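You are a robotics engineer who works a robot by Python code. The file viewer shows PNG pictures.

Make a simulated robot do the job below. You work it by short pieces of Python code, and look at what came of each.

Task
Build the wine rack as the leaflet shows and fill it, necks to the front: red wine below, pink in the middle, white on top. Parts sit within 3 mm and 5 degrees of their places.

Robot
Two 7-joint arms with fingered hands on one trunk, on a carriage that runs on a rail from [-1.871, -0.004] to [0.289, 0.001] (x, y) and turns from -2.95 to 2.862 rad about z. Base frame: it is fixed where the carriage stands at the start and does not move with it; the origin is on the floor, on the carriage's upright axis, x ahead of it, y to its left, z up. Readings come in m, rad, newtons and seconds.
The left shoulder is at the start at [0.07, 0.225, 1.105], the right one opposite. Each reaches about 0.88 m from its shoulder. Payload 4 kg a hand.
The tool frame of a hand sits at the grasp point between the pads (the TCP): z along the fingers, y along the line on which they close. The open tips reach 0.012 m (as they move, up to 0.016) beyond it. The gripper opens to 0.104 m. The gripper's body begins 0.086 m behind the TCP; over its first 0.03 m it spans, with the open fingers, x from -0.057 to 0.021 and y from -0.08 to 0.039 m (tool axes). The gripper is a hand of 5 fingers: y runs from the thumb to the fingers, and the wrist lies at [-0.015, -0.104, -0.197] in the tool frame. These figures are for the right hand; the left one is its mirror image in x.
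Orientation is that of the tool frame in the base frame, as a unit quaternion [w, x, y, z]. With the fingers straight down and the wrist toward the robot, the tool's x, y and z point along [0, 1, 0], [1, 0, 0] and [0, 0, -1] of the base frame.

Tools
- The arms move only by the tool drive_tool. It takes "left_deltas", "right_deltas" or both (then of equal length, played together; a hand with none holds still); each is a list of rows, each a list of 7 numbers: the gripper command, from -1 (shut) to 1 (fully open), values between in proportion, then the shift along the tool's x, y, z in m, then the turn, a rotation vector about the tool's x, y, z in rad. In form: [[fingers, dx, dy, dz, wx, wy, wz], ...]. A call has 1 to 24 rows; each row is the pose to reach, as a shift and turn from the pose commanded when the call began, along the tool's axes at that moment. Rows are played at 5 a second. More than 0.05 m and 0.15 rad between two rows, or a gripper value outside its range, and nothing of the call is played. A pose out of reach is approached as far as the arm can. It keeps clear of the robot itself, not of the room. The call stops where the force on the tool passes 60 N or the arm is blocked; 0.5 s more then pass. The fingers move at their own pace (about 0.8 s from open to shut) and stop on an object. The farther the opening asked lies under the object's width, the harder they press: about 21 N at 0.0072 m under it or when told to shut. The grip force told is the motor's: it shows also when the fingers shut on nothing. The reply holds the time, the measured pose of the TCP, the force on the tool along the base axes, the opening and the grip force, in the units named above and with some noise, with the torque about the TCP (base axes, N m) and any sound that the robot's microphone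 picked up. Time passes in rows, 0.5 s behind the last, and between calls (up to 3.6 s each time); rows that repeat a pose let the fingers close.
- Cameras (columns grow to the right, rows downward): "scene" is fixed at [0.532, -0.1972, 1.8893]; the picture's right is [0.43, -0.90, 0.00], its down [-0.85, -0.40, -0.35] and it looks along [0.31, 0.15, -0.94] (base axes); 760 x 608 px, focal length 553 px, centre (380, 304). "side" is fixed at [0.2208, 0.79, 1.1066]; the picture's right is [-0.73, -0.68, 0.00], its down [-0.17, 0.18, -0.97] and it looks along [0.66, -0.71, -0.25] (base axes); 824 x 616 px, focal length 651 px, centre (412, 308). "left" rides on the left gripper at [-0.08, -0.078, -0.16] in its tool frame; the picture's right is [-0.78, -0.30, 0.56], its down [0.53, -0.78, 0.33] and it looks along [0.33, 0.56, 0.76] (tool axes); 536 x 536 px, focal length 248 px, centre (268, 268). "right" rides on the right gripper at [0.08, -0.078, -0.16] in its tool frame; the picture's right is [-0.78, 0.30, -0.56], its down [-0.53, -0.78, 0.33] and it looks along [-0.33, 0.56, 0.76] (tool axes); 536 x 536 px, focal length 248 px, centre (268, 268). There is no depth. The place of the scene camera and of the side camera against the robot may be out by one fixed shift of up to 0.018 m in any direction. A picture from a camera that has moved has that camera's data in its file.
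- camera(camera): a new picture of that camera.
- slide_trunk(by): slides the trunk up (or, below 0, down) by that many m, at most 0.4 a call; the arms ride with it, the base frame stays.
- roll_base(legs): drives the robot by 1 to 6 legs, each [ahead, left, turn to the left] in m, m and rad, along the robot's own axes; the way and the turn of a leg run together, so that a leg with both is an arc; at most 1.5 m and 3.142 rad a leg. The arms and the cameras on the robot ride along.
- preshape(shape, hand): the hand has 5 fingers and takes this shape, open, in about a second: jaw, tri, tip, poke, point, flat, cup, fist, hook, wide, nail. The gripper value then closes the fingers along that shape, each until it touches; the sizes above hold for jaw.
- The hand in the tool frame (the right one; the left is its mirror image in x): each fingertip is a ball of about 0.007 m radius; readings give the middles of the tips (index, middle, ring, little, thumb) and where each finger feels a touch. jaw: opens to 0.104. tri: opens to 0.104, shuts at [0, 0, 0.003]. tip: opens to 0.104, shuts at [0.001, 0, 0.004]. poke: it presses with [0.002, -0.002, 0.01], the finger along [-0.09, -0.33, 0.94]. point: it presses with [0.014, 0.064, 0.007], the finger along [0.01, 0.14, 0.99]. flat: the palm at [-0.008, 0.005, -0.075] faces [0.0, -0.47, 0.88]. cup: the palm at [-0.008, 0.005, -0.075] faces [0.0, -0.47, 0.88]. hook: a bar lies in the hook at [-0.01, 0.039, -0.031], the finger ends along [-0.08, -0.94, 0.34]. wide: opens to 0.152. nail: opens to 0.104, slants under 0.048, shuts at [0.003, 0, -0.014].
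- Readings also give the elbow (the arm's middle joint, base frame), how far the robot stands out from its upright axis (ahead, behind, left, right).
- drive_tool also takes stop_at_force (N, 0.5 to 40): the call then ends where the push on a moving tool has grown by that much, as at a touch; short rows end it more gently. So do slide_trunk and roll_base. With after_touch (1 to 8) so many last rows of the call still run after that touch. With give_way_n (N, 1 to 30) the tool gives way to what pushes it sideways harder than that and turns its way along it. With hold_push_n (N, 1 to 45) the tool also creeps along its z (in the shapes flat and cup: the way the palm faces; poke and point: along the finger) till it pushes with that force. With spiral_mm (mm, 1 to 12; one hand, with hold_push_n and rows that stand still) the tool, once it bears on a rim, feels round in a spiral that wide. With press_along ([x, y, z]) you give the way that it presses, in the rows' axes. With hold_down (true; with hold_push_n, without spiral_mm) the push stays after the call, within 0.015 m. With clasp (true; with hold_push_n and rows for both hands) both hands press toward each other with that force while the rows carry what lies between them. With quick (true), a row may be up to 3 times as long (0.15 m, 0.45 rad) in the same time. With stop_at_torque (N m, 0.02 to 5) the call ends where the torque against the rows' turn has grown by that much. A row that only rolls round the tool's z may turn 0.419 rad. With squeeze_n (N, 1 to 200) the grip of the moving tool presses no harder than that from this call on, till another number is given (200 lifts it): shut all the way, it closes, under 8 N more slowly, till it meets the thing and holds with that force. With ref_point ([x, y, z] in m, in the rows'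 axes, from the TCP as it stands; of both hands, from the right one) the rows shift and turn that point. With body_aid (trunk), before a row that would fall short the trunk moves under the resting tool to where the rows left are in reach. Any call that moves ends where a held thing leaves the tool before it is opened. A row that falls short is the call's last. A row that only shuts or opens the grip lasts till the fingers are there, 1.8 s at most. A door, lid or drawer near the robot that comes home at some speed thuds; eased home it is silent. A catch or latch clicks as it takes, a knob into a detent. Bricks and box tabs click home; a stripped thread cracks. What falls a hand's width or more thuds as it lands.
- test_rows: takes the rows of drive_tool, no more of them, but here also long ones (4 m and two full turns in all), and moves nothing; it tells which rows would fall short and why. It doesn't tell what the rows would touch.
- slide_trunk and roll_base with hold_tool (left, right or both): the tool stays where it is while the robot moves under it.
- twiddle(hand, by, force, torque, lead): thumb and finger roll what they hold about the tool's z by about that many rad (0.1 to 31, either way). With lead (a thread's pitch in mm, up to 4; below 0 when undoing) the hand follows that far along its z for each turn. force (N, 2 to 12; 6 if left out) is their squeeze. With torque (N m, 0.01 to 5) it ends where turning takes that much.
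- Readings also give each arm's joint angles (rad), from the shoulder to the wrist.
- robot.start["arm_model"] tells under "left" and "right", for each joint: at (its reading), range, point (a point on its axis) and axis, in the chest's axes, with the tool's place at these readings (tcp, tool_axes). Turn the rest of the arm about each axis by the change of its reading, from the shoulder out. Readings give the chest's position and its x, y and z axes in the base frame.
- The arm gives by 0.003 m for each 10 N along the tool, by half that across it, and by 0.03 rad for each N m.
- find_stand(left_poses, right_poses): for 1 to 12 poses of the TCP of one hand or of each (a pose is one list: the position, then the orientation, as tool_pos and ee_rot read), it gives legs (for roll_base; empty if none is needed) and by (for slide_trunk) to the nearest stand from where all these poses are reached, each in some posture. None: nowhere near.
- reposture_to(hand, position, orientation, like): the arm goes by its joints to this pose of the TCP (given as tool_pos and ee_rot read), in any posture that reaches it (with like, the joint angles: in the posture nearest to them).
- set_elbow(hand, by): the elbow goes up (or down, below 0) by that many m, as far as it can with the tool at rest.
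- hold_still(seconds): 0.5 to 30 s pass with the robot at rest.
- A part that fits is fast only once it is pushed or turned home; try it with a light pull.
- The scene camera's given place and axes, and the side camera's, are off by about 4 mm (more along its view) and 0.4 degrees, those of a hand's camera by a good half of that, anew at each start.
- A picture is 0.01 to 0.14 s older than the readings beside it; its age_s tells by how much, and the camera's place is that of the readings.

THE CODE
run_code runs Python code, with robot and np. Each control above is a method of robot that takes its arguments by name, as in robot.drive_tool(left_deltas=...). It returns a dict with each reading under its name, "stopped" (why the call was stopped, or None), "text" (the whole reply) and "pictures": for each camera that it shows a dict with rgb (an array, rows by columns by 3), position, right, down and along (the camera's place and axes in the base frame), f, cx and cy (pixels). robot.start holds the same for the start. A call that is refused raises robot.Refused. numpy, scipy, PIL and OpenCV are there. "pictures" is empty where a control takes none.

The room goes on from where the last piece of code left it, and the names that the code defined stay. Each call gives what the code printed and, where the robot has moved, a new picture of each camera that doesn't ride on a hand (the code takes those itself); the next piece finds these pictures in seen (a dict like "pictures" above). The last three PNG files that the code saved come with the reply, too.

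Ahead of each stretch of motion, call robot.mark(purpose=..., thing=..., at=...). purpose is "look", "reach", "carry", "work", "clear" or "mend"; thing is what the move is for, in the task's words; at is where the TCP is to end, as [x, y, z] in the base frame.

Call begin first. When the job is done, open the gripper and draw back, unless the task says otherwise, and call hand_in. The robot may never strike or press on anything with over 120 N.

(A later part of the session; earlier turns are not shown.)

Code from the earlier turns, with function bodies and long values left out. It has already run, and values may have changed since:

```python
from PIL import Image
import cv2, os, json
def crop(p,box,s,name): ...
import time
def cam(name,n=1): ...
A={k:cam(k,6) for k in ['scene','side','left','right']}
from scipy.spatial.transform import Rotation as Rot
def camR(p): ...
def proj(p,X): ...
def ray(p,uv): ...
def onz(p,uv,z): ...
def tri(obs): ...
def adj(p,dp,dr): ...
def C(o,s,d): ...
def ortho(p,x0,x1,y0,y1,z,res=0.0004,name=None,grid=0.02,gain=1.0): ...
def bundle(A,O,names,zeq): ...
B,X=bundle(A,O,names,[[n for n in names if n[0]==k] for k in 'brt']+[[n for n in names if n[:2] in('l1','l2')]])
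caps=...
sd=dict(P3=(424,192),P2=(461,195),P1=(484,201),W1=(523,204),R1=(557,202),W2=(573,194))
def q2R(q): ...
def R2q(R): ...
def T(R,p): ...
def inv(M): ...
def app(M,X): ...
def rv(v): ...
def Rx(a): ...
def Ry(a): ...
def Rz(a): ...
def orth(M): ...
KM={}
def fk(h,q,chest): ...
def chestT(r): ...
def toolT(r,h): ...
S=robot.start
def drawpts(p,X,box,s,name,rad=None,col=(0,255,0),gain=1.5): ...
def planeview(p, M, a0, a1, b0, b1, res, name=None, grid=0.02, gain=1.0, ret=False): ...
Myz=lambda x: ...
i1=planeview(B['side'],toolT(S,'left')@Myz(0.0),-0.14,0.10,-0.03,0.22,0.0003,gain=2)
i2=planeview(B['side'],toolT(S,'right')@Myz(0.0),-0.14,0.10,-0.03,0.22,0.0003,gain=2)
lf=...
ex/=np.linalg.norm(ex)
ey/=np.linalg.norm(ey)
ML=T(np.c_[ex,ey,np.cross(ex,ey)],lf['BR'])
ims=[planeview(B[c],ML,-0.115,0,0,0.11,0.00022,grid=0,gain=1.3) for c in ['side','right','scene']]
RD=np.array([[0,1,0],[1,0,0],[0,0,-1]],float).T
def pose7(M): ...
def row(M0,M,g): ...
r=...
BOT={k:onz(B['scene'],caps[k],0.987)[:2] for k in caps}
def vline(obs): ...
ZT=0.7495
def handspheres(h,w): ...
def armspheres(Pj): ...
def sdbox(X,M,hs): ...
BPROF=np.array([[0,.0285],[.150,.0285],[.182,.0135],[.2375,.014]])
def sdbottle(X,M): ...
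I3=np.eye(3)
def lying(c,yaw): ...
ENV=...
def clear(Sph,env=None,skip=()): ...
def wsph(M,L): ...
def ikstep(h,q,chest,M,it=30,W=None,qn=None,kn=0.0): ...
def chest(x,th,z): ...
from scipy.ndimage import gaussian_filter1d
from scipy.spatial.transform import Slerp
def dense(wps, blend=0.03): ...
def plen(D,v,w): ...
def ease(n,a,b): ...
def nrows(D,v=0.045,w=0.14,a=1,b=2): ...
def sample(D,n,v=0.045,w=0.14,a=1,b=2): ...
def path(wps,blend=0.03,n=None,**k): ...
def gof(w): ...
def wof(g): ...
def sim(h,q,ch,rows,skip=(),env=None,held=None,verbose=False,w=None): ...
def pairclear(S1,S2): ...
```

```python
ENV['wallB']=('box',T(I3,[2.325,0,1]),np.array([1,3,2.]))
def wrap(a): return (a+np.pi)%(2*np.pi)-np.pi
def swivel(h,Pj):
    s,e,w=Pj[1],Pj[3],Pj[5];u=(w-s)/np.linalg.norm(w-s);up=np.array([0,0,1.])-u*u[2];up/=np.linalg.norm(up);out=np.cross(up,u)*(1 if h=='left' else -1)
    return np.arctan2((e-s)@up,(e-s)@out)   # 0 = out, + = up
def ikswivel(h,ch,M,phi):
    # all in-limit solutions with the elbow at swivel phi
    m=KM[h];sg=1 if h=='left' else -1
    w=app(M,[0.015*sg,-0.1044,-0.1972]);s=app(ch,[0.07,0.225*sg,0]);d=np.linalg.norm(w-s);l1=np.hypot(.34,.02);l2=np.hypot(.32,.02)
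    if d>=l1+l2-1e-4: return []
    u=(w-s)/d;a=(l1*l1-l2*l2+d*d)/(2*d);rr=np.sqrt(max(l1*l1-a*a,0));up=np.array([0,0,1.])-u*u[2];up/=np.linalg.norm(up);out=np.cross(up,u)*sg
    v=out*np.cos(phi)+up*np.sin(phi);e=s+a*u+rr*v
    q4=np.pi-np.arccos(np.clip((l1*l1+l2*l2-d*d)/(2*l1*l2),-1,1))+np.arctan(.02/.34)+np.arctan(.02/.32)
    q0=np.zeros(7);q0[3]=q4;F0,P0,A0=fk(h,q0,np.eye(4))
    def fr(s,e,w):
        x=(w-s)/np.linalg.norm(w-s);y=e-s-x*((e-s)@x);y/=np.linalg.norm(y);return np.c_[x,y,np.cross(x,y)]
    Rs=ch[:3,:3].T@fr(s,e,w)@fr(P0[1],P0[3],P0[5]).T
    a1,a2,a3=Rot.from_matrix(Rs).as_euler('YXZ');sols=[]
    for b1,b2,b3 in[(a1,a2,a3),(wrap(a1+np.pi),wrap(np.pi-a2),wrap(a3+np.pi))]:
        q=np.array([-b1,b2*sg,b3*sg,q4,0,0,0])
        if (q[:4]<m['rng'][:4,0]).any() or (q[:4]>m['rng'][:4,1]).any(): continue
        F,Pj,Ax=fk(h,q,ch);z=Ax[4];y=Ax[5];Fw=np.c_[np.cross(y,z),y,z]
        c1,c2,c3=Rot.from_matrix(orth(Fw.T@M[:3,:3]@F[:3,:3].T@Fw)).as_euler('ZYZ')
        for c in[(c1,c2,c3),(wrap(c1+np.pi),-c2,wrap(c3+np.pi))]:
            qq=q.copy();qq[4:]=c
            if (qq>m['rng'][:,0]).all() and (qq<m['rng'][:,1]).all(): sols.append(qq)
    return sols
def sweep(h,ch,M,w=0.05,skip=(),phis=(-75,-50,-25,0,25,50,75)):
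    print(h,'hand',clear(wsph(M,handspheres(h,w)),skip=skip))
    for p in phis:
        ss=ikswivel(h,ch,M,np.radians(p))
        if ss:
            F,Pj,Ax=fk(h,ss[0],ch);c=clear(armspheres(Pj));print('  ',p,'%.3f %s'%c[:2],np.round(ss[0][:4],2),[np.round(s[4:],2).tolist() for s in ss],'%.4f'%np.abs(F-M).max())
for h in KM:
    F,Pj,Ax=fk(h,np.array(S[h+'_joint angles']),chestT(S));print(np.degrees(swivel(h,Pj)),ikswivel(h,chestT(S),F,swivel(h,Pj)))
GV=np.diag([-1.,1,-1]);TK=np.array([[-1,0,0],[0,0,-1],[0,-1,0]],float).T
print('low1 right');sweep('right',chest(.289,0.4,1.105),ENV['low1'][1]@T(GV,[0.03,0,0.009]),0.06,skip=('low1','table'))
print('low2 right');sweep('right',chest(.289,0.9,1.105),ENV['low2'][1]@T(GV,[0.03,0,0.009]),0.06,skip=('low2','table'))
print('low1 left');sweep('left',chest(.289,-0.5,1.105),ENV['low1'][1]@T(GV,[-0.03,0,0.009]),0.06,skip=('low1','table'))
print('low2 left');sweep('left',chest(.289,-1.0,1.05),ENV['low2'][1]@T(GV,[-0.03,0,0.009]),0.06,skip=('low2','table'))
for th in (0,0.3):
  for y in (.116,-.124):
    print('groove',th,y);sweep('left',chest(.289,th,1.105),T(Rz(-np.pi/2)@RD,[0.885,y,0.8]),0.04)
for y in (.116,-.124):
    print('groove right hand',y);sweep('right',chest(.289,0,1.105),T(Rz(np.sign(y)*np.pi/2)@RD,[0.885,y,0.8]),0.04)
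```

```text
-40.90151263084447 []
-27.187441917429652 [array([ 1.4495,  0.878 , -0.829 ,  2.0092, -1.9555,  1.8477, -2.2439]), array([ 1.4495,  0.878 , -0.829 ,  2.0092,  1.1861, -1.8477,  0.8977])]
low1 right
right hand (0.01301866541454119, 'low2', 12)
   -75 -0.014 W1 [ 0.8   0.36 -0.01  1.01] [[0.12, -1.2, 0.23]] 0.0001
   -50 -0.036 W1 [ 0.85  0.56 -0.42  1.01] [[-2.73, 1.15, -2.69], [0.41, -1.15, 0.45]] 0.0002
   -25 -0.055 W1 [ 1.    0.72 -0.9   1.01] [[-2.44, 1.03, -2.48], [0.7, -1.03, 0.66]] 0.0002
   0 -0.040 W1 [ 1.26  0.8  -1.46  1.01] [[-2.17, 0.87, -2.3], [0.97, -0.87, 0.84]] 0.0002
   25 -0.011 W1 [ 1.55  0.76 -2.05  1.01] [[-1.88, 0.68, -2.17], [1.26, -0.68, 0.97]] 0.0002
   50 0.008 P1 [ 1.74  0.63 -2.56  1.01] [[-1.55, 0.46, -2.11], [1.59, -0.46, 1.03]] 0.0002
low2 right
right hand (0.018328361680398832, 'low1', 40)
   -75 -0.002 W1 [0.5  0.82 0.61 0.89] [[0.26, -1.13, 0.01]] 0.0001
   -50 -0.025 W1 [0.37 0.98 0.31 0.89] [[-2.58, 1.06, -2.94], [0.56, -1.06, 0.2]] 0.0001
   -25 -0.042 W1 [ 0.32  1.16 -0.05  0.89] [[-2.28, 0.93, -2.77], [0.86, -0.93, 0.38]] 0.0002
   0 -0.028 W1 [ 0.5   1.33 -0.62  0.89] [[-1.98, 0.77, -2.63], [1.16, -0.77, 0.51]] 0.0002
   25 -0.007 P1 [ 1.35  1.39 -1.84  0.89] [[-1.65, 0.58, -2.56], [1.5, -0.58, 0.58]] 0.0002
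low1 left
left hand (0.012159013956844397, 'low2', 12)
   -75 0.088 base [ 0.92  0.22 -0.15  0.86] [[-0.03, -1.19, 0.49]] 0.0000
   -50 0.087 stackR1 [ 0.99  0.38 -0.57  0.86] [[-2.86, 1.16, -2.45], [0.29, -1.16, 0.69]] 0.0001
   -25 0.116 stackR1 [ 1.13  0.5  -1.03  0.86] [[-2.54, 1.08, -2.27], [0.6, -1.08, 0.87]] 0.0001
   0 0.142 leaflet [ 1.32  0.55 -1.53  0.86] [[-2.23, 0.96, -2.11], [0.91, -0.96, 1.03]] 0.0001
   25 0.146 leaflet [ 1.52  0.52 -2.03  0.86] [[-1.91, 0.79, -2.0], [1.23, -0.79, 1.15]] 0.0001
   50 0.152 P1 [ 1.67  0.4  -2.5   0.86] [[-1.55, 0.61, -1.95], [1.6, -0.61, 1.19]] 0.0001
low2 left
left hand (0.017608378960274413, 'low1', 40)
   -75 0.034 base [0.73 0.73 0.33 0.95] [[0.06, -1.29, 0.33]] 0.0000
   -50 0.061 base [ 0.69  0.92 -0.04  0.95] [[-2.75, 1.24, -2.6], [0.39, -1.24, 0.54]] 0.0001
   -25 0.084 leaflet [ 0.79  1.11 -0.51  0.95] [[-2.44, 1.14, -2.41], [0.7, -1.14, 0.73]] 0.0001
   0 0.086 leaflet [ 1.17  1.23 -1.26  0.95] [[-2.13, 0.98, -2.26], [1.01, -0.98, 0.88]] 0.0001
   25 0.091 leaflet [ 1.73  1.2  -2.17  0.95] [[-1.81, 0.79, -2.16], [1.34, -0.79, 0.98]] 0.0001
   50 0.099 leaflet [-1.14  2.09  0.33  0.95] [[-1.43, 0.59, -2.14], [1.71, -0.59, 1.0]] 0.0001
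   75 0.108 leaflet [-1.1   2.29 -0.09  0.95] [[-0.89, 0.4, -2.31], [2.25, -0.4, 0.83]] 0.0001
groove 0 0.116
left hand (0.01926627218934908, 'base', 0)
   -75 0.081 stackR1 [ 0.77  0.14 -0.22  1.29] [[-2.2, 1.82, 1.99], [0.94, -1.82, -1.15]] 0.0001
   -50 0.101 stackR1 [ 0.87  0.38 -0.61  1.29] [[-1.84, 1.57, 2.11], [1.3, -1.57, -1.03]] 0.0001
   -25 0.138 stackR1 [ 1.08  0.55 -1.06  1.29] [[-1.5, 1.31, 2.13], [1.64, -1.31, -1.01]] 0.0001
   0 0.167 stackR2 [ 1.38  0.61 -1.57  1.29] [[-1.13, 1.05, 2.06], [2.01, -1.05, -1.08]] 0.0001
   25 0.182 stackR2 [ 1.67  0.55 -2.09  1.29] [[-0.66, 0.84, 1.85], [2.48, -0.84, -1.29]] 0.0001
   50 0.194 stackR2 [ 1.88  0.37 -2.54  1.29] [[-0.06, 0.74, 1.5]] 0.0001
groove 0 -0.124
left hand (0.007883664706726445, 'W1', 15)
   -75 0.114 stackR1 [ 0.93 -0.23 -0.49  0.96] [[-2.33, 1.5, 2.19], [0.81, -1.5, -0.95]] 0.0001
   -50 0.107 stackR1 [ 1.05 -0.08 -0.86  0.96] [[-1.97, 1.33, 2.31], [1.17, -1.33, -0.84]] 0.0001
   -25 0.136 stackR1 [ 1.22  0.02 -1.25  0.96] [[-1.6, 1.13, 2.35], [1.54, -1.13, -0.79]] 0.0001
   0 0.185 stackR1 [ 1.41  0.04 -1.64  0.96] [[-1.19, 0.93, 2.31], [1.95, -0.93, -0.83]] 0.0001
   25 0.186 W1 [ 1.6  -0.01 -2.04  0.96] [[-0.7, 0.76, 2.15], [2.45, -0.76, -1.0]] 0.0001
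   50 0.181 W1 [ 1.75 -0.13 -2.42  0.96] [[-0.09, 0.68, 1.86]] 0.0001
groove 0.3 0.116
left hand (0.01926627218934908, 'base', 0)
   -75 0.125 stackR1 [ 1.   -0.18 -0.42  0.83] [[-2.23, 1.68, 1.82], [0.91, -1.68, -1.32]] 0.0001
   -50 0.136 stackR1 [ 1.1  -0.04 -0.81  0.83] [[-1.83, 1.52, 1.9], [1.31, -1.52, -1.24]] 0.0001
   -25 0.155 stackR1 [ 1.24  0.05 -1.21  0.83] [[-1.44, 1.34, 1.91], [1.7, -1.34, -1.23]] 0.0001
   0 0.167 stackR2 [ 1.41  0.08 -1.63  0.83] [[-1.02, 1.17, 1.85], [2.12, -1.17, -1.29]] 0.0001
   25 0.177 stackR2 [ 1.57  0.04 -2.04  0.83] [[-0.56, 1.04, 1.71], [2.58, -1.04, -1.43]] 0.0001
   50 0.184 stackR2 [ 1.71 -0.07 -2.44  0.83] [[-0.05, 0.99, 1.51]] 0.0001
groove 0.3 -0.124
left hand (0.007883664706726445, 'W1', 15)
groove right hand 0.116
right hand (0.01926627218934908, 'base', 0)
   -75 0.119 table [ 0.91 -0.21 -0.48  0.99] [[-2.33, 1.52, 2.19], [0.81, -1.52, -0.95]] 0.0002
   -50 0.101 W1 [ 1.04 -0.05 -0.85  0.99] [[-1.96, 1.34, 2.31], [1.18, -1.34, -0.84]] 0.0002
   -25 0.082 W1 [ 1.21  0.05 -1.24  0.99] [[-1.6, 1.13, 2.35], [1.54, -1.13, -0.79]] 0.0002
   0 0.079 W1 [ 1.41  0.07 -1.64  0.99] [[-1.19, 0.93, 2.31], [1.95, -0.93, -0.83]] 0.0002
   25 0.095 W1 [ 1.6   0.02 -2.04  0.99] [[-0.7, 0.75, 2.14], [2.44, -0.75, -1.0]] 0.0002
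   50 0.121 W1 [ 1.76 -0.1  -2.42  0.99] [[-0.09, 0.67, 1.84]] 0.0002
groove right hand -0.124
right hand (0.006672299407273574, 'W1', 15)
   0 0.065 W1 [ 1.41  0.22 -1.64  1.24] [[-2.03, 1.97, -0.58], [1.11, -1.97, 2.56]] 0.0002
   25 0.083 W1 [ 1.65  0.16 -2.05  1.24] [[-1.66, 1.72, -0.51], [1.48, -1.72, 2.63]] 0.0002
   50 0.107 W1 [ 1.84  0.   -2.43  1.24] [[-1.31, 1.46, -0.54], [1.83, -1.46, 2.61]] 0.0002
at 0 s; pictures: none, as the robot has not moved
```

```python
from scipy.ndimage import map_coordinates
GP=dict(t=0.0135,nw=0.015,nm=0.018,nd=0.008,nc=0.003,railL=0.29,railH=0.042,tallL=0.15,tallH=0.09,lowL=0.18,lowH=0.04,sy=0.12,sx=0.05,scw=0.025,scd=0.0145,pitch=0.075,
        bL=0.199,bW=0.309,bt=0.013,rh=0.010,gw=0.0165,rw=0.008,gl=0.183)
def outline(kind,g):
    Lh=g[kind+'L']/2;H=g[kind+'H']/2;s=g['sy'] if kind=='rail' else g['sx']
    def notch(c): return [(c-g['nm']/2,0),(c-g['nw']/2,g['nc']),(c-g['nw']/2,g['nd']),(c+g['nw']/2,g['nd']),(c+g['nw']/2,g['nc']),(c+g['nm']/2,0)]
    e=notch(-s)+notch(s);top=e
    if kind=='rail':
        R=(g['scw']**2+g['scd']**2)/(2*g['scd']);a=np.arcsin(g['scw']/R)
        top=notch(-s)+[(c+R*np.sin(t),R*np.cos(t)-(R-g['scd'])) for c in(-g['pitch'],0,g['pitch']) for t in np.linspace(-a,a,7)]+notch(s)
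    pts=[(-Lh,-H)]+([] if kind=='low' else [(x,-H+d) for x,d in e])+[(Lh,-H),(Lh,H)]+[(x,H-d) for x,d in top[::-1]]+[(-Lh,H)]
    return np.array(pts)
def prism(o,z0,z1,M): return (np.array(o,float),z0,z1,M)
def rect(x0,x1,y0,y1): return [(x0,y0),(x1,y0),(x1,y1),(x0,y1)]
def solids(kind,M,g=None):
    g=GP if g is None else g
    if kind=='base':  # origin: centre of top face
        L=[prism(rect(-g['bL']/2,g['bL']/2,-g['bW']/2,g['bW']/2),-g['bt'],0,M)]
        for s in(-1,1):
            c=s*g['sy'];a=g['gw']/2;b=a+g['rw'];l=g['gl']/2
            L+=[prism(rect(-l,l,c+a,c+b),0,g['rh'],M),prism(rect(-l,l,c-b,c-a),0,g['rh'],M),prism(rect(l,l+g['rw'],c-b,c+b),0,g['rh'],M),prism(rect(-l-g['rw'],-l,c-b,c+b),0,g['rh'],M)]
        return L
    return [prism(outline(kind,g),-g['t']/2,g['t']/2,M)]
def edges(sol):
    E=[];N=[];K=[]
    for o,z0,z1,M in sol:
        n=len(o);o2=np.roll(o,-1,0);d=o2-o;nn=np.c_[d[:,1],-d[:,0],np.zeros(n)];nn/=np.linalg.norm(nn,axis=1)[:,None]+1e-12
        a0=np.c_[o,np.full(n,z0)];a1=np.c_[o,np.full(n,z1)];b0=np.roll(a0,-1,0);b1=np.roll(a1,-1,0);up=np.tile([0,0,1.],(n,1))
        e=np.r_[np.stack([a1,b1],1),np.stack([a0,b0],1),np.stack([a0,a1],1)];m=np.r_[np.stack([up,nn],1),np.stack([-up,nn],1),np.stack([nn,np.roll(nn,1,0)],1)]
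        E.append(app(M,e));N.append(m@M[:3,:3].T);K.append(np.repeat([1,0,2],n))
    return np.concatenate(E),np.concatenate(N),np.concatenate(K)
def zbuf(p,sols,sph=None,s=2):
    H,W=p['rgb'].shape[:2];Z=np.full((H*s,W*s),9.0,np.float32);R=camR(p);c=np.array(p['position'])
    for o,z0,z1,M in sols:
        n=len(o);a0=app(M,np.c_[o,np.full(n,z0)]);a1=app(M,np.c_[o,np.full(n,z1)]);d=np.roll(o,-1,0)-o
        fs=[(a1,M[:3,2]),(a0,-M[:3,2])]+[(np.array([a0[i],a0[(i+1)%n],a1[(i+1)%n],a1[i]]),M[:3,:3]@np.array([d[i,1],-d[i,0],0])) for i in range(n)]
        for V,nr in fs:
            if nr@(V[0]-c)>=0: continue
            Vc=(V-c)@R.T
            if Vc[:,2].min()<0.01: continue
            uv=(Vc[:,:2]/Vc[:,2:]*p['f']+[p['cx'],p['cy']])*s-0.5;lo=np.maximum(np.floor(uv.min(0)).astype(int),0);hi=np.minimum(np.ceil(uv.max(0)).astype(int)+1,[W*s,H*s])
            if (hi<=lo).any(): continue
            m=np.zeros((hi[1]-lo[1],hi[0]-lo[0]),np.uint8);cv2.fillPoly(m,[np.round((uv-lo)*16).astype(np.int32)],1,shift=4)
            nc=R@nr;u=((np.arange(lo[0],hi[0])+.5)/s-p['cx'])/p['f'];v=((np.arange(lo[1],hi[1])+.5)/s-p['cy'])/p['f']
            z=np.clip((nc@Vc[0])/(nc[0]*u[None]+nc[1]*v[:,None]+nc[2]-1e-12),Vc[:,2].min(),Vc[:,2].max());sub=Z[lo[1]:hi[1],lo[0]:hi[0]];sub[...]=np.where((m>0)&(z<sub),z,sub)
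    return Z
def occl(p,X,sph,margin=0.002):
    c=np.array(p['position']);d=X-c;L=np.linalg.norm(d,axis=1);d/=L[:,None];sph=sph[np.linalg.norm(sph[:,:3]-c,axis=1)>sph[:,3]+0.012];v=sph[:,:3]-c
    t=np.clip(d@v.T,0,L[:,None]);d2=(v*v).sum(1)[None]-2*t*(d@v.T)+t*t
    return (d2<(sph[:,3]+margin)[None]**2).any(1)
def picksamples(p,sol,Z,sph=None,step=3.0,nobottom=False):
    E,N,K=edges(sol);c=np.array(p['position']);R=camR(p);v=c-E.mean(1);v/=np.linalg.norm(v,axis=1)[:,None];f=np.einsum('ijk,ik->ij',N,v)
    ok=(f.max(1)>0.03)&(((E-c)@R[2]).min(1)>0.03)&~((f.min(1)>0)&((N[:,0]*N[:,1]).sum(1)>0.6))
    if nobottom: ok&=K!=0
    idx=[];ts=[]
    for i in np.where(ok)[0]:
        uv=proj(p,E[i]);l=np.linalg.norm(uv[1]-uv[0])
        if l<2.5: continue
        n=max(1,int((l-2)/step));idx+=[i]*n;ts+=list((1.0+(np.arange(n)+.5)/n*(l-2))/l)
    if not idx: return np.zeros(0,int),np.zeros(0)
    idx=np.array(idx);ts=np.array(ts);X=E[idx,0]+(E[idx,1]-E[idx,0])*ts[:,None];uv=proj(p,X);H,W=p['rgb'].shape[:2];dz=(X-c)@R[2]
    ok=(uv[:,0]>4)&(uv[:,0]<W-4)&(uv[:,1]>4)&(uv[:,1]<H-4);iu=np.clip((uv*2).astype(int),0,[2*W-1,2*H-1])
    ok&=Z[iu[:,1],iu[:,0]]>dz-0.002-2.0*dz/p['f']
    if sph is not None and len(sph): ok&=~occl(p,X,sph)
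    return idx[ok],ts[ok]
def prep(p):
    if 'im' not in p: p['im']=(p['rgb'].astype(np.float32)/255)
    return p['im']
def measure(p,E,idx,ts,rad):
    X=E[idx,0]+(E[idx,1]-E[idx,0])*ts[:,None];uv=proj(p,X);tg=proj(p,E[idx,1])-proj(p,E[idx,0]);tg/=np.linalg.norm(tg,axis=1)[:,None];nr=np.c_[-tg[:,1],tg[:,0]]
    ss=np.arange(-rad-1,rad+1.01,0.25);im=prep(p)
    G=uv[:,None,None]+ss[None,:,None,None]*nr[:,None,None]+np.array([-1,0,1.])[None,None,:,None]*tg[:,None,None]-0.5
    pr=cv2.remap(im,G[...,0].reshape(len(uv),-1).astype(np.float32),G[...,1].reshape(len(uv),-1).astype(np.float32),cv2.INTER_CUBIC).reshape(len(uv),len(ss),3,3).mean(2)
    gr=gaussian_filter1d(pr,1.6,axis=1,order=1,mode='nearest')*4;g=np.linalg.norm(gr,axis=2)/np.sqrt(pr.mean(2)+0.1)
    pk=(g[:,1:-1]>=g[:,:-2])&(g[:,1:-1]>=g[:,2:])&(np.abs(ss[1:-1])<=rad)[None];sc=np.where(pk,g[:,1:-1]*np.exp(-0.5*(ss[1:-1]/(0.7*rad))**2),0);j=sc.argmax(1)+1;a=np.arange(len(uv))
    off=ss[j]+0.25*np.clip(0.5*(g[a,j-1]-g[a,j+1])/(g[a,j-1]-2*g[a,j]+g[a,j+1]-1e-9),-.5,.5);w=np.clip((g[a,j]-0.025)/0.1,0,1)*(sc.max(1)>0)
    return uv+off[:,None]*nr,nr,w
def efit(build,x0,prior,rads=(3,2,1.5,1.2),occ=None,step=3.0,verbose=True,sig=0.35):
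    # build(x)-> (list of pictures, list of (solids, nobottom), extra occluding solids); prior(x)-> residuals
    x=np.array(x0,float)
    for rad in rads:
        ps,objs,extra=build(x);Es=[edges(s)[0] for s,nb in objs];ms=[]
        for ci,p in enumerate(ps):
            Z=zbuf(p,[q for s,nb in objs for q in s]+extra)
            for oi,(s,nb) in enumerate(objs):
                idx,ts=picksamples(p,s,Z,p.get('sph'),step,nb)
                if len(idx): ms.append((ci,oi,idx,ts)+measure(p,Es[oi],idx,ts,rad*p.get('rs',1)))
        def dres(x):
            ps,objs,_=build(x);Es=[edges(s)[0] for s,nb in objs]
            return np.concatenate([((proj(ps[ci],Es[oi][idx,0]+(Es[oi][idx,1]-Es[oi][idx,0])*ts[:,None])-uv)*nr).sum(1) for ci,oi,idx,ts,uv,nr,w in ms])
        W0=np.concatenate([m[6]*ps[m[0]].get('wt',1) for m in ms]);r0=dres(x);p0=prior(x);J=np.zeros((len(r0),len(x)));Jp=np.zeros((len(p0),len(x)))
        for i in range(len(x)):
            y=x.copy();y[i]+=1e-5;J[:,i]=(dres(y)-r0)/1e-5;Jp[:,i]=(prior(y)-p0)/1e-5
        dx=np.zeros(len(x))
        for it in range(12):
            r=r0+J@dx;w=W0/(1+(r/(0.3*rad))**2)/sig**2/6;Hs=J.T@(J*w[:,None])+Jp.T@Jp;dx=-np.linalg.solve(Hs,J.T@(w*r0)+Jp.T@p0)
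        x=x+dx
    r=r0+J@dx;ci=np.concatenate([np.full(len(m[2]),m[0]) for m in ms])
    if verbose: print('fit:',[(int((W0[ci==c]>0.2).sum()),round(float(np.median(np.abs(r[(ci==c)&(W0>0.2)]))),2) if ((ci==c)&(W0>0.2)).any() else None) for c in range(len(ps))])
    return x,np.sqrt(np.diag(np.linalg.inv(Hs)))
def overlay(p,sols,box=None,s=None,name=None,gain=1.4,size=1000,extra=[],pad=15):
    Z=zbuf(p,sols+extra);E=edges(sols)[0];idx,ts=picksamples(p,sols,Z,p.get('sph'),2.0);uv=proj(p,E[idx,0]+(E[idx,1]-E[idx,0])*ts[:,None]);H,W=p['rgb'].shape[:2]
    if box is None: box=(max(0,int(uv[:,0].min())-pad),max(0,int(uv[:,1].min())-pad),min(W,int(uv[:,0].max())+pad),min(H,int(uv[:,1].max())+pad)) if len(uv) else (0,0,W,H)
    s=s or min(8,size/max(box[2]-box[0],box[3]-box[1]))
    im=np.array(Image.fromarray(p['rgb']).crop(box).resize((int((box[2]-box[0])*s),int((box[3]-box[1])*s)),Image.LANCZOS));im=np.clip(im*float(gain),0,255).astype(np.uint8)
    for u in (uv-box[:2])*s: cv2.circle(im,(int(u[0]),int(u[1])),1,(0,255,0),-1)
    if name: Image.fromarray(im).save(name)
    return im
def tile(ims,name,cols=2):
    rows_=[ims[i:i+cols] for i in range(0,len(ims),cols)];W=max(sum(i.shape[1] for i in r) for r in rows_);out=np.zeros((sum(max(i.shape[0] for i in r) for r in rows_),W,3),np.uint8);y=0
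    for r in rows_:
        x=0
        for i in r: out[y:y+i.shape[0],x:x+i.shape[1]]=i;x+=i.shape[1]
        y+=max(i.shape[0] for i in r)
    Image.fromarray(out).save(name)
def robsph(r):
    L=[]
    for h in('left','right'):
        L.append(wsph(toolT(r,h),handspheres(h,r[h+'_opening'])));L.append(armspheres(fk(h,np.array(r[h+'_joint angles']),chestT(r))[1]))
    return np.vstack(L)
def botsph():
    return np.array([np.r_[app(M,[0,0,z]),np.interp(z,BPROF[:,0],BPROF[:,1])] for k,(t,M,_) in ENV.items() if t=='bottle' for z in np.arange(0.012,0.235,0.012)])
for k in A: B[k]['sph']=np.r_[robsph(S),botsph()]
PL={'low1':('low',1,[1.1245,-0.0915,-0.012]),'low2':('low',1,[1.2063,-0.1058,0.0])}
for i in(1,2,3): PL['r1_%d'%i]=('rail',i,[0.7765,0.354,0.045]);PL['r2_%d'%i]=('rail',i,[0.878,0.339,0.016])
for i in(1,2): PL['tA_%d'%i]=('tall',i,[0.980,0.489,0.03]);PL['tB_%d'%i]=('tall',i,[0.9865,0.3075,0.023])
for uv0,uv1 in [((40+1288/7,400+463/7),(40+1262/7,400+718/7)),((40+312/7,400+306/7),(40+318/7,400+462/7)),((40+1008/7,400+210/7),(40+985/7,400+440/7))]:
    pass
for n,uv in [('r1FL',(40+1262/7,400+718/7)),('tAFL',(40+318/7,400+462/7)),('r2FL',(40+985/7,400+440/7)),('r1FR',(220+1365/7,345+487/7)),('bFL',(320+622/6,280+672/6)),('l1FR',(320+605/6,280+190/6))]:
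    zs=np.linspace(0.73,0.78,501);v=proj(B['side'],np.c_[np.tile(X[n][:2],(501,1)),zs])[:,1];print(n,X[n][2],zs[np.abs(v-uv[1]).argmin()])
```

```text
r1FL 0.7945009242224635 0.754
tAFL 0.7797036029981336 0.7522
r2FL 0.7944942183308503 0.754
r1FR 0.7945311836144033 0.7502
bFL 0.7661355122834125 0.7554
l1FR 0.7640388638431231 0.7523
at 0 s; pictures: none, as the robot has not moved
```

```python
cams4=['scene','side','left','right']
gk=['t','nw','nm','nd','nc','railL','railH','tallL','tallH','lowL','lowH','sy','sx','scw','scd','pitch','bL','bW','bt','rh','gw','rw','gl']
pk=list(PL)
def camdelta(c): return np.r_[B[c]['position']-A[c]['position'],Rot.from_matrix(camR(B[c]).T@camR(A[c])).as_rotvec()]
GP['bt']=0.012
x0=np.r_[np.concatenate([camdelta(c) for c in cams4]),[GP[k] for k in gk],0.7525,0.897,-0.004,0.003,np.concatenate([PL[k][2] for k in pk])]
def unpack0(x):
    ps=[adj(A[c],x[6*i:6*i+3],x[6*i+3:6*i+6]) for i,c in enumerate(cams4)]
    for p,c in zip(ps,cams4): p['sph']=B[c]['sph']
    g=dict(zip(gk,x[24:24+len(gk)]));o=24+len(gk);zt=x[o];Mb=T(Rz(x[o+3]),[x[o+1],x[o+2],zt+g['bt']]);o+=4
    Ms={k:lying([x[o+3*i],x[o+3*i+1],zt+(PL[k][1]-.5)*g['t']],x[o+3*i+2]) for i,k in enumerate(pk)}
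    return ps,g,zt,Mb,Ms
for c in cams4: prep(A[c])
leafsol=[prism(rect(-0.422,0,0,0.302),-0.002,0,ML)]
def build0(x):
    ps,g,zt,Mb,Ms=unpack0(x)
    return ps,[(solids('base',Mb,g),False)]+[(solids(PL[k][0],Ms[k],g),PL[k][1]>1) for k in pk],leafsol
def prior0(x):
    d=x[:24].reshape(4,6);sh=(d[0,:3]+d[1,:3])/2
    return np.r_[sh/0.012,(d[0,:3]-d[1,:3])/0.0045,d[2,:3]/0.0017,d[3,:3]/0.0017,d[:2,3:].ravel()/0.005,d[2:,3:].ravel()/0.003,(x[24:24+len(gk)]-x0[24:24+len(gk)])/0.002,(x[24+len(gk):]-x0[24+len(gk):])/0.01]
t0=time.time();x1,sd1=efit(build0,x0,prior0,rads=(2.5,2,1.5,1.2,1.2));print(time.time()-t0)
ps,g1,zt,Mb,Ms=unpack0(x1)
print(x1[:24].reshape(4,6));print(sd1[:24].reshape(4,6));print({k:(round(v*1000,2),round(s*1000,2)) for (k,v),s in zip(g1.items(),sd1[24:])});o=24+len(gk);print(x1[o:o+4],sd1[o:o+4]);print(dict(zip(pk,x1[o+4:].reshape(-1,3))))
sols=[q for s,nb in build0(x1)[1] for q in s]
overlay(ps[1],sols,(40,340,430,510),4,'a.png',extra=leafsol);overlay(ps[0],sols,(135,155,520,380),4,'b.png');overlay(ps[3],sols,(0,0,280,230),5,'c.png');
```

```text
fit: [(1297, 0.19), (1561, 0.17), (872, 0.25), (842, 0.23)]
9.042255401611328
[[-0.0013  0.0055  0.0079  0.0026  0.0067  0.0028]
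 [-0.0044  0.0043  0.0035  0.0027 -0.0002  0.0002]
 [-0.0006 -0.0006  0.     -0.0046 -0.0043  0.0023]
 [ 0.0014  0.0008 -0.0003  0.0018 -0.0013  0.0001]]
[[0.0028 0.0024 0.0024 0.0018 0.0025 0.0016]
 [0.002  0.0023 0.0017 0.0006 0.0007 0.0018]
 [0.0012 0.0013 0.0013 0.0015 0.0014 0.0017]
 [0.0012 0.0013 0.0013 0.0013 0.0014 0.0016]]
{'t': (np.float64(13.62), np.float64(0.07)), 'nw': (np.float64(13.99), np.float64(0.55)), 'nm': (np.float64(17.33), np.float64(0.35)), 'nd': (np.float64(7.73), np.float64(0.24)), 'nc': (np.float64(3.16), np.float64(1.14)), 'railL': (np.float64(290.82), np.float64(0.69)), 'railH': (np.float64(42.43), np.float64(0.28)), 'tallL': (np.float64(150.01), np.float64(0.47)), 'tallH': (np.float64(89.74), np.float64(0.42)), 'lowL': (np.float64(179.71), np.float64(0.79)), 'lowH': (np.float64(39.44), np.float64(0.4)), 'sy': (np.float64(120.52), np.float64(0.27)), 'sx': (np.float64(49.82), np.float64(0.29)), 'scw': (np.float64(26.12), np.float64(0.57)), 'scd': (np.float64(14.69), np.float64(0.41)), 'pitch': (np.float64(74.02), np.float64(0.46)), 'bL': (np.float64(199.59), np.float64(0.56)), 'bW': (np.float64(308.64), np.float64(0.74)), 'bt': (np.float64(13.02), np.float64(0.22)), 'rh': (np.float64(9.45), np.float64(0.2)), 'gw': (np.float64(18.41), np.float64(0.21)), 'rw': (np.float64(7.63), np.float64(0.15)), 'gl': (np.float64(183.78), np.float64(0.62))}
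[ 0.7584  0.8964 -0.0039  0.0049] [0.0017 0.0015 0.0013 0.0017]
{'low1': array([ 1.1214, -0.0914, -0.0087]), 'low2': array([ 1.2024, -0.1049,  0.0013]), 'r1_1': array([0.7752, 0.3552, 0.0134]), 'r2_1': array([ 0.8759,  0.3404, -0.0154]), 'r1_2': array([0.777 , 0.3533, 0.0448]), 'r2_2': array([0.8752, 0.3391, 0.0046]), 'r1_3': array([0.776 , 0.3517, 0.0486]), 'r2_3': array([0.8769, 0.337 , 0.0178]), 'tA_1': array([0.9774, 0.4878, 0.0239]), 'tB_1': array([0.9848, 0.3068, 0.0172]), 'tA_2': array([0.9768, 0.4865, 0.0362]), 'tB_2': array([0.9839, 0.3051, 0.0253])}
at 0 s; pictures: a.png, b.png, c.png
```

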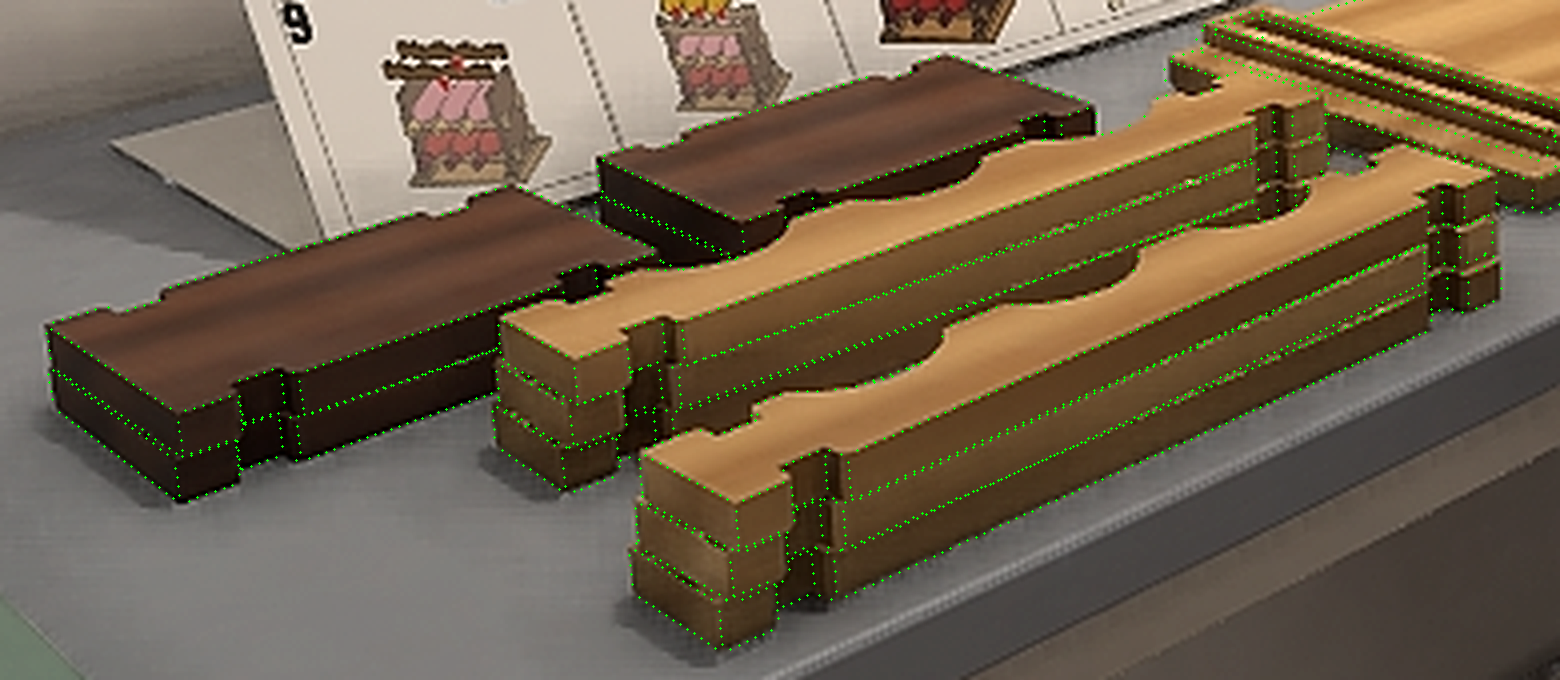

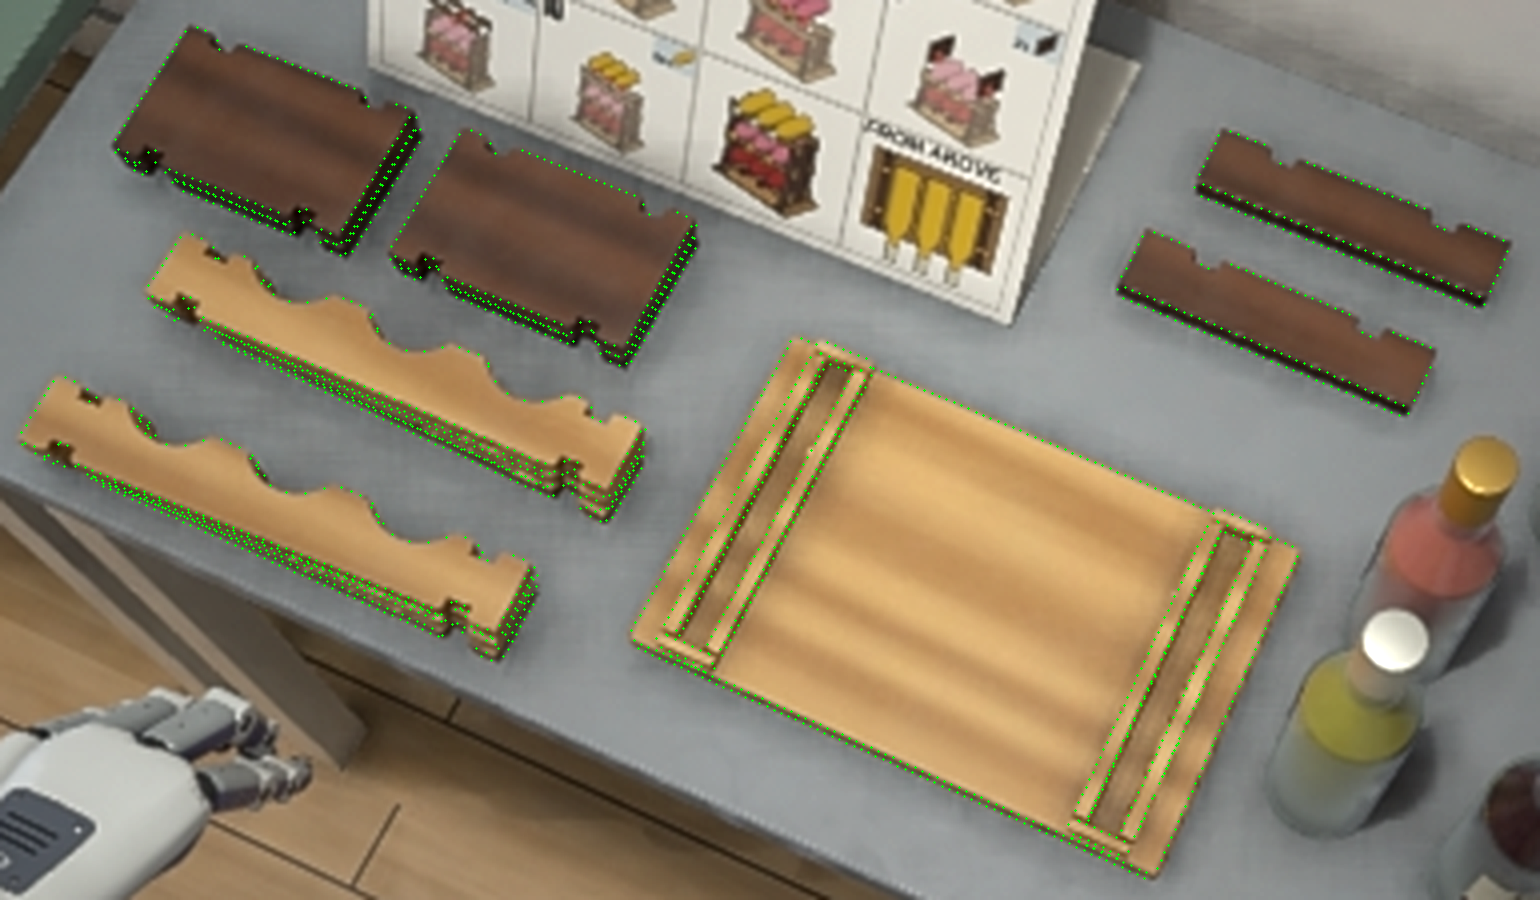

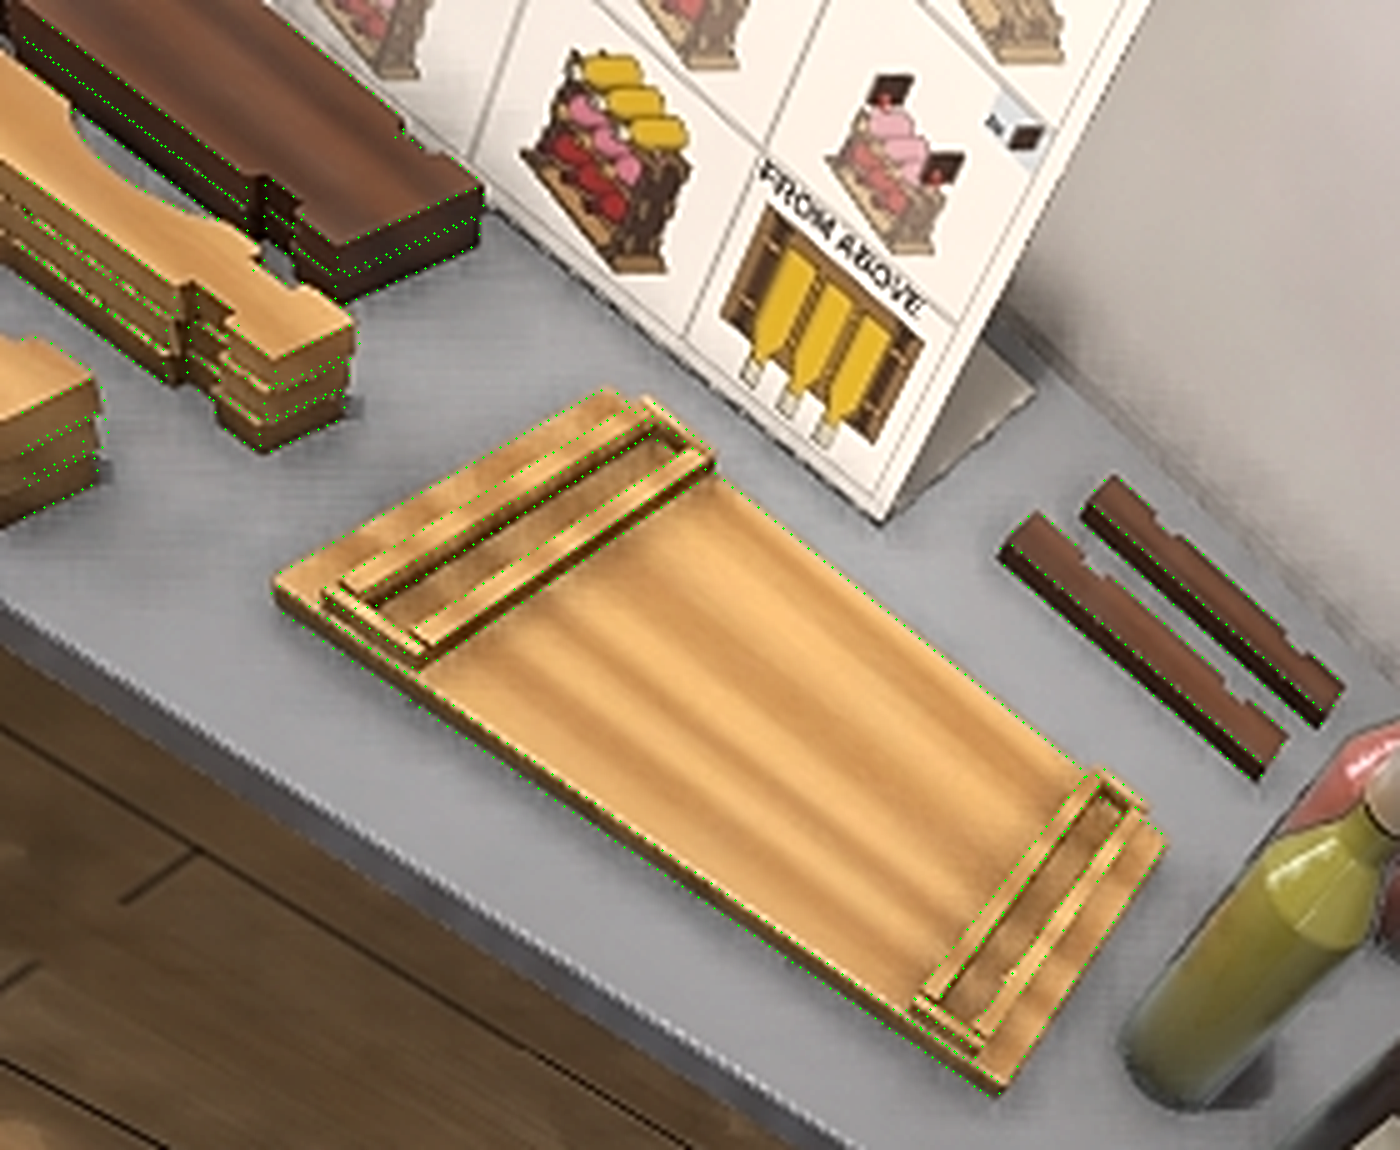

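```python
GP.update(g1);ZT=zt;MB=Mb;PM=dict(Ms);B=dict(zip(cams4,ps))
for k in sd: print(k,tri([(B['scene'],caps[k]),(B['side'],sd[k])]))
def setenv():
    global ML,leafsol
    ENV['table']=('box',T(I3,[1.02,0.024,ZT-0.05]),np.array([.285,.598,.05]))
    ENV['base']=('box',MB@T(I3,[0,0,-0.0065]),np.array([.1,.155,.0065]))
    for s,n in((1,'rimL'),(-1,'rimR')): ENV[n]=('box',MB@T(I3,[0,.12*s,0.005]),np.array([.1,.017,.005]))
    for k in('stackR1','stackR2','stackA','stackB'): ENV.pop(k,None)
    for k in PM: kd=PL[k][0];ENV[k]=('box',PM[k],np.array([GP[kd+'L']/2,GP[kd+'H']/2,GP['t']/2]))
    lf={n:tri([(B['scene'],a),(B['side'],b)]) for n,a,b in [('TL',(215+75/5,30+57/5),(40+53/4,175+117/4)),('TR',(215+1026/5,30+402/5),(40+1024/4,175+47/4)),('BR',(215+864/5,30+1031/5),(40+1260/4,175+653/4))]}
    ex=lf['TR']-lf['TL'];ex/=np.linalg.norm(ex);ey=lf['TR']-lf['BR'];ey-=ex*(ey@ex);ey/=np.linalg.norm(ey);ML=T(np.c_[ex,ey,np.cross(ex,ey)],lf['BR']);print(lf)
    ENV['leaflet']=('box',ML@T(I3,[-0.211,0.15,-0.001]),np.array([.212,.152,.002]));leafsol=[prism(rect(-0.422,0,0,0.302),-0.002,0,ML)]
setenv()
BOT={k:onz(B['scene'],caps[k],ZT+.2365)[:2] for k in caps};print(BOT)
for k in BOT: ENV[k]=('bottle',T(I3,[*BOT[k],ZT]),None)
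def giver(l,u=0,n=0.009): return T(GV,[l,u,n])
def taker(cfg,l,u,tau=0):
    R=TK if cfg==1 else TK@Rz(np.pi)
    return T(R@Ry(-tau),[l,u,0])   # tau>0: hand leans to its index side
def handclear(kind,Gm,Tm,wg,wt):
    a=wsph(Gm,handspheres('left',wg));b=wsph(Tm,handspheres('right',wt));return pairclear(a,b)
for kind,lg,H in(('low',-0.01,.04),('tall',-0.01,.09)):
  for cfg,tau in((1,0),(1,-.35),(1,.5),(2,0),(2,.35),(2,.6)):
    print(kind,cfg,tau,[(d,round(min(handclear(kind,giver(lg),taker(cfg,lg+d,H/2-0.012,tau),H+dw,wt) for dw,wt in((0,.045),(0.02,.014))),3)) for d in(0.03,0.04,0.05,0.06,0.07)])
```

```text
P3 [ 1.2056 -0.3066  0.9943]
P2 [ 1.0851 -0.2901  0.9949]
P1 [ 0.9764 -0.2238  0.994 ]
W1 [ 0.8833 -0.2176  0.9946]
R1 [ 0.8713 -0.3151  0.9923]
W2 [ 0.9306 -0.4799  0.9942]
{'TL': array([1.1996, 0.4678, 1.0232]), 'TR': array([1.2056, 0.0474, 1.0248]), 'BR': array([1.0569, 0.0442, 0.7626])}
{'P3': array([ 1.2056, -0.3063]), 'P2': array([ 1.0845, -0.2904]), 'P1': array([ 0.9763, -0.2235]), 'W1': array([ 0.8833, -0.2175]), 'R1': array([ 0.8707, -0.3145]), 'R2': array([ 1.0437, -0.3979]), 'R3': array([ 1.0855, -0.4911]), 'W2': array([ 0.9309, -0.4795]), 'W3': array([ 0.8137, -0.4364])}
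low 1 0 [(0.03, np.float64(0.002)), (0.04, np.float64(0.011)), (0.05, np.float64(0.021)), (0.06, np.float64(0.03)), (0.07, np.float64(0.04))]
low 1 -0.35 [(0.03, np.float64(0.012)), (0.04, np.float64(0.022)), (0.05, np.float64(0.032)), (0.06, np.float64(0.041)), (0.07, np.float64(0.051))]
low 1 0.5 [(0.03, np.float64(-0.016)), (0.04, np.float64(-0.009)), (0.05, np.float64(0.001)), (0.06, np.float64(0.008)), (0.07, np.float64(0.016))]
low 2 0 [(0.03, np.float64(-0.013)), (0.04, np.float64(-0.014)), (0.05, np.float64(-0.013)), (0.06, np.float64(-0.009)), (0.07, np.float64(0.001))]
low 2 0.35 [(0.03, np.float64(-0.017)), (0.04, np.float64(-0.011)), (0.05, np.float64(-0.01)), (0.06, np.float64(-0.0)), (0.07, np.float64(0.01))]
low 2 0.6 [(0.03, np.float64(-0.011)), (0.04, np.float64(-0.008)), (0.05, np.float64(-0.001)), (0.06, np.float64(0.008)), (0.07, np.float64(0.018))]
tall 1 0 [(0.03, np.float64(0.005)), (0.04, np.float64(0.015)), (0.05, np.float64(0.025)), (0.06, np.float64(0.034)), (0.07, np.float64(0.043))]
tall 1 -0.35 [(0.03, np.float64(0.009)), (0.04, np.float64(0.018)), (0.05, np.float64(0.028)), (0.06, np.float64(0.037)), (0.07, np.float64(0.047))]
tall 1 0.5 [(0.03, np.float64(-0.008)), (0.04, np.float64(-0.003)), (0.05, np.float64(0.005)), (0.06, np.float64(0.014)), (0.07, np.float64(0.022))]
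tall 2 0 [(0.03, np.float64(-0.012)), (0.04, np.float64(-0.013)), (0.05, np.float64(-0.012)), (0.06, np.float64(-0.006)), (0.07, np.float64(0.003))]
tall 2 0.35 [(0.03, np.float64(-0.014)), (0.04, np.float64(-0.012)), (0.05, np.float64(-0.006)), (0.06, np.float64(0.004)), (0.07, np.float64(0.012))]
tall 2 0.6 [(0.03, np.float64(-0.011)), (0.04, np.float64(-0.009)), (0.05, np.float64(0.001)), (0.06, np.float64(0.011)), (0.07, np.float64(0.021))]
at 0 s; pictures: none, as the robot has not moved
```

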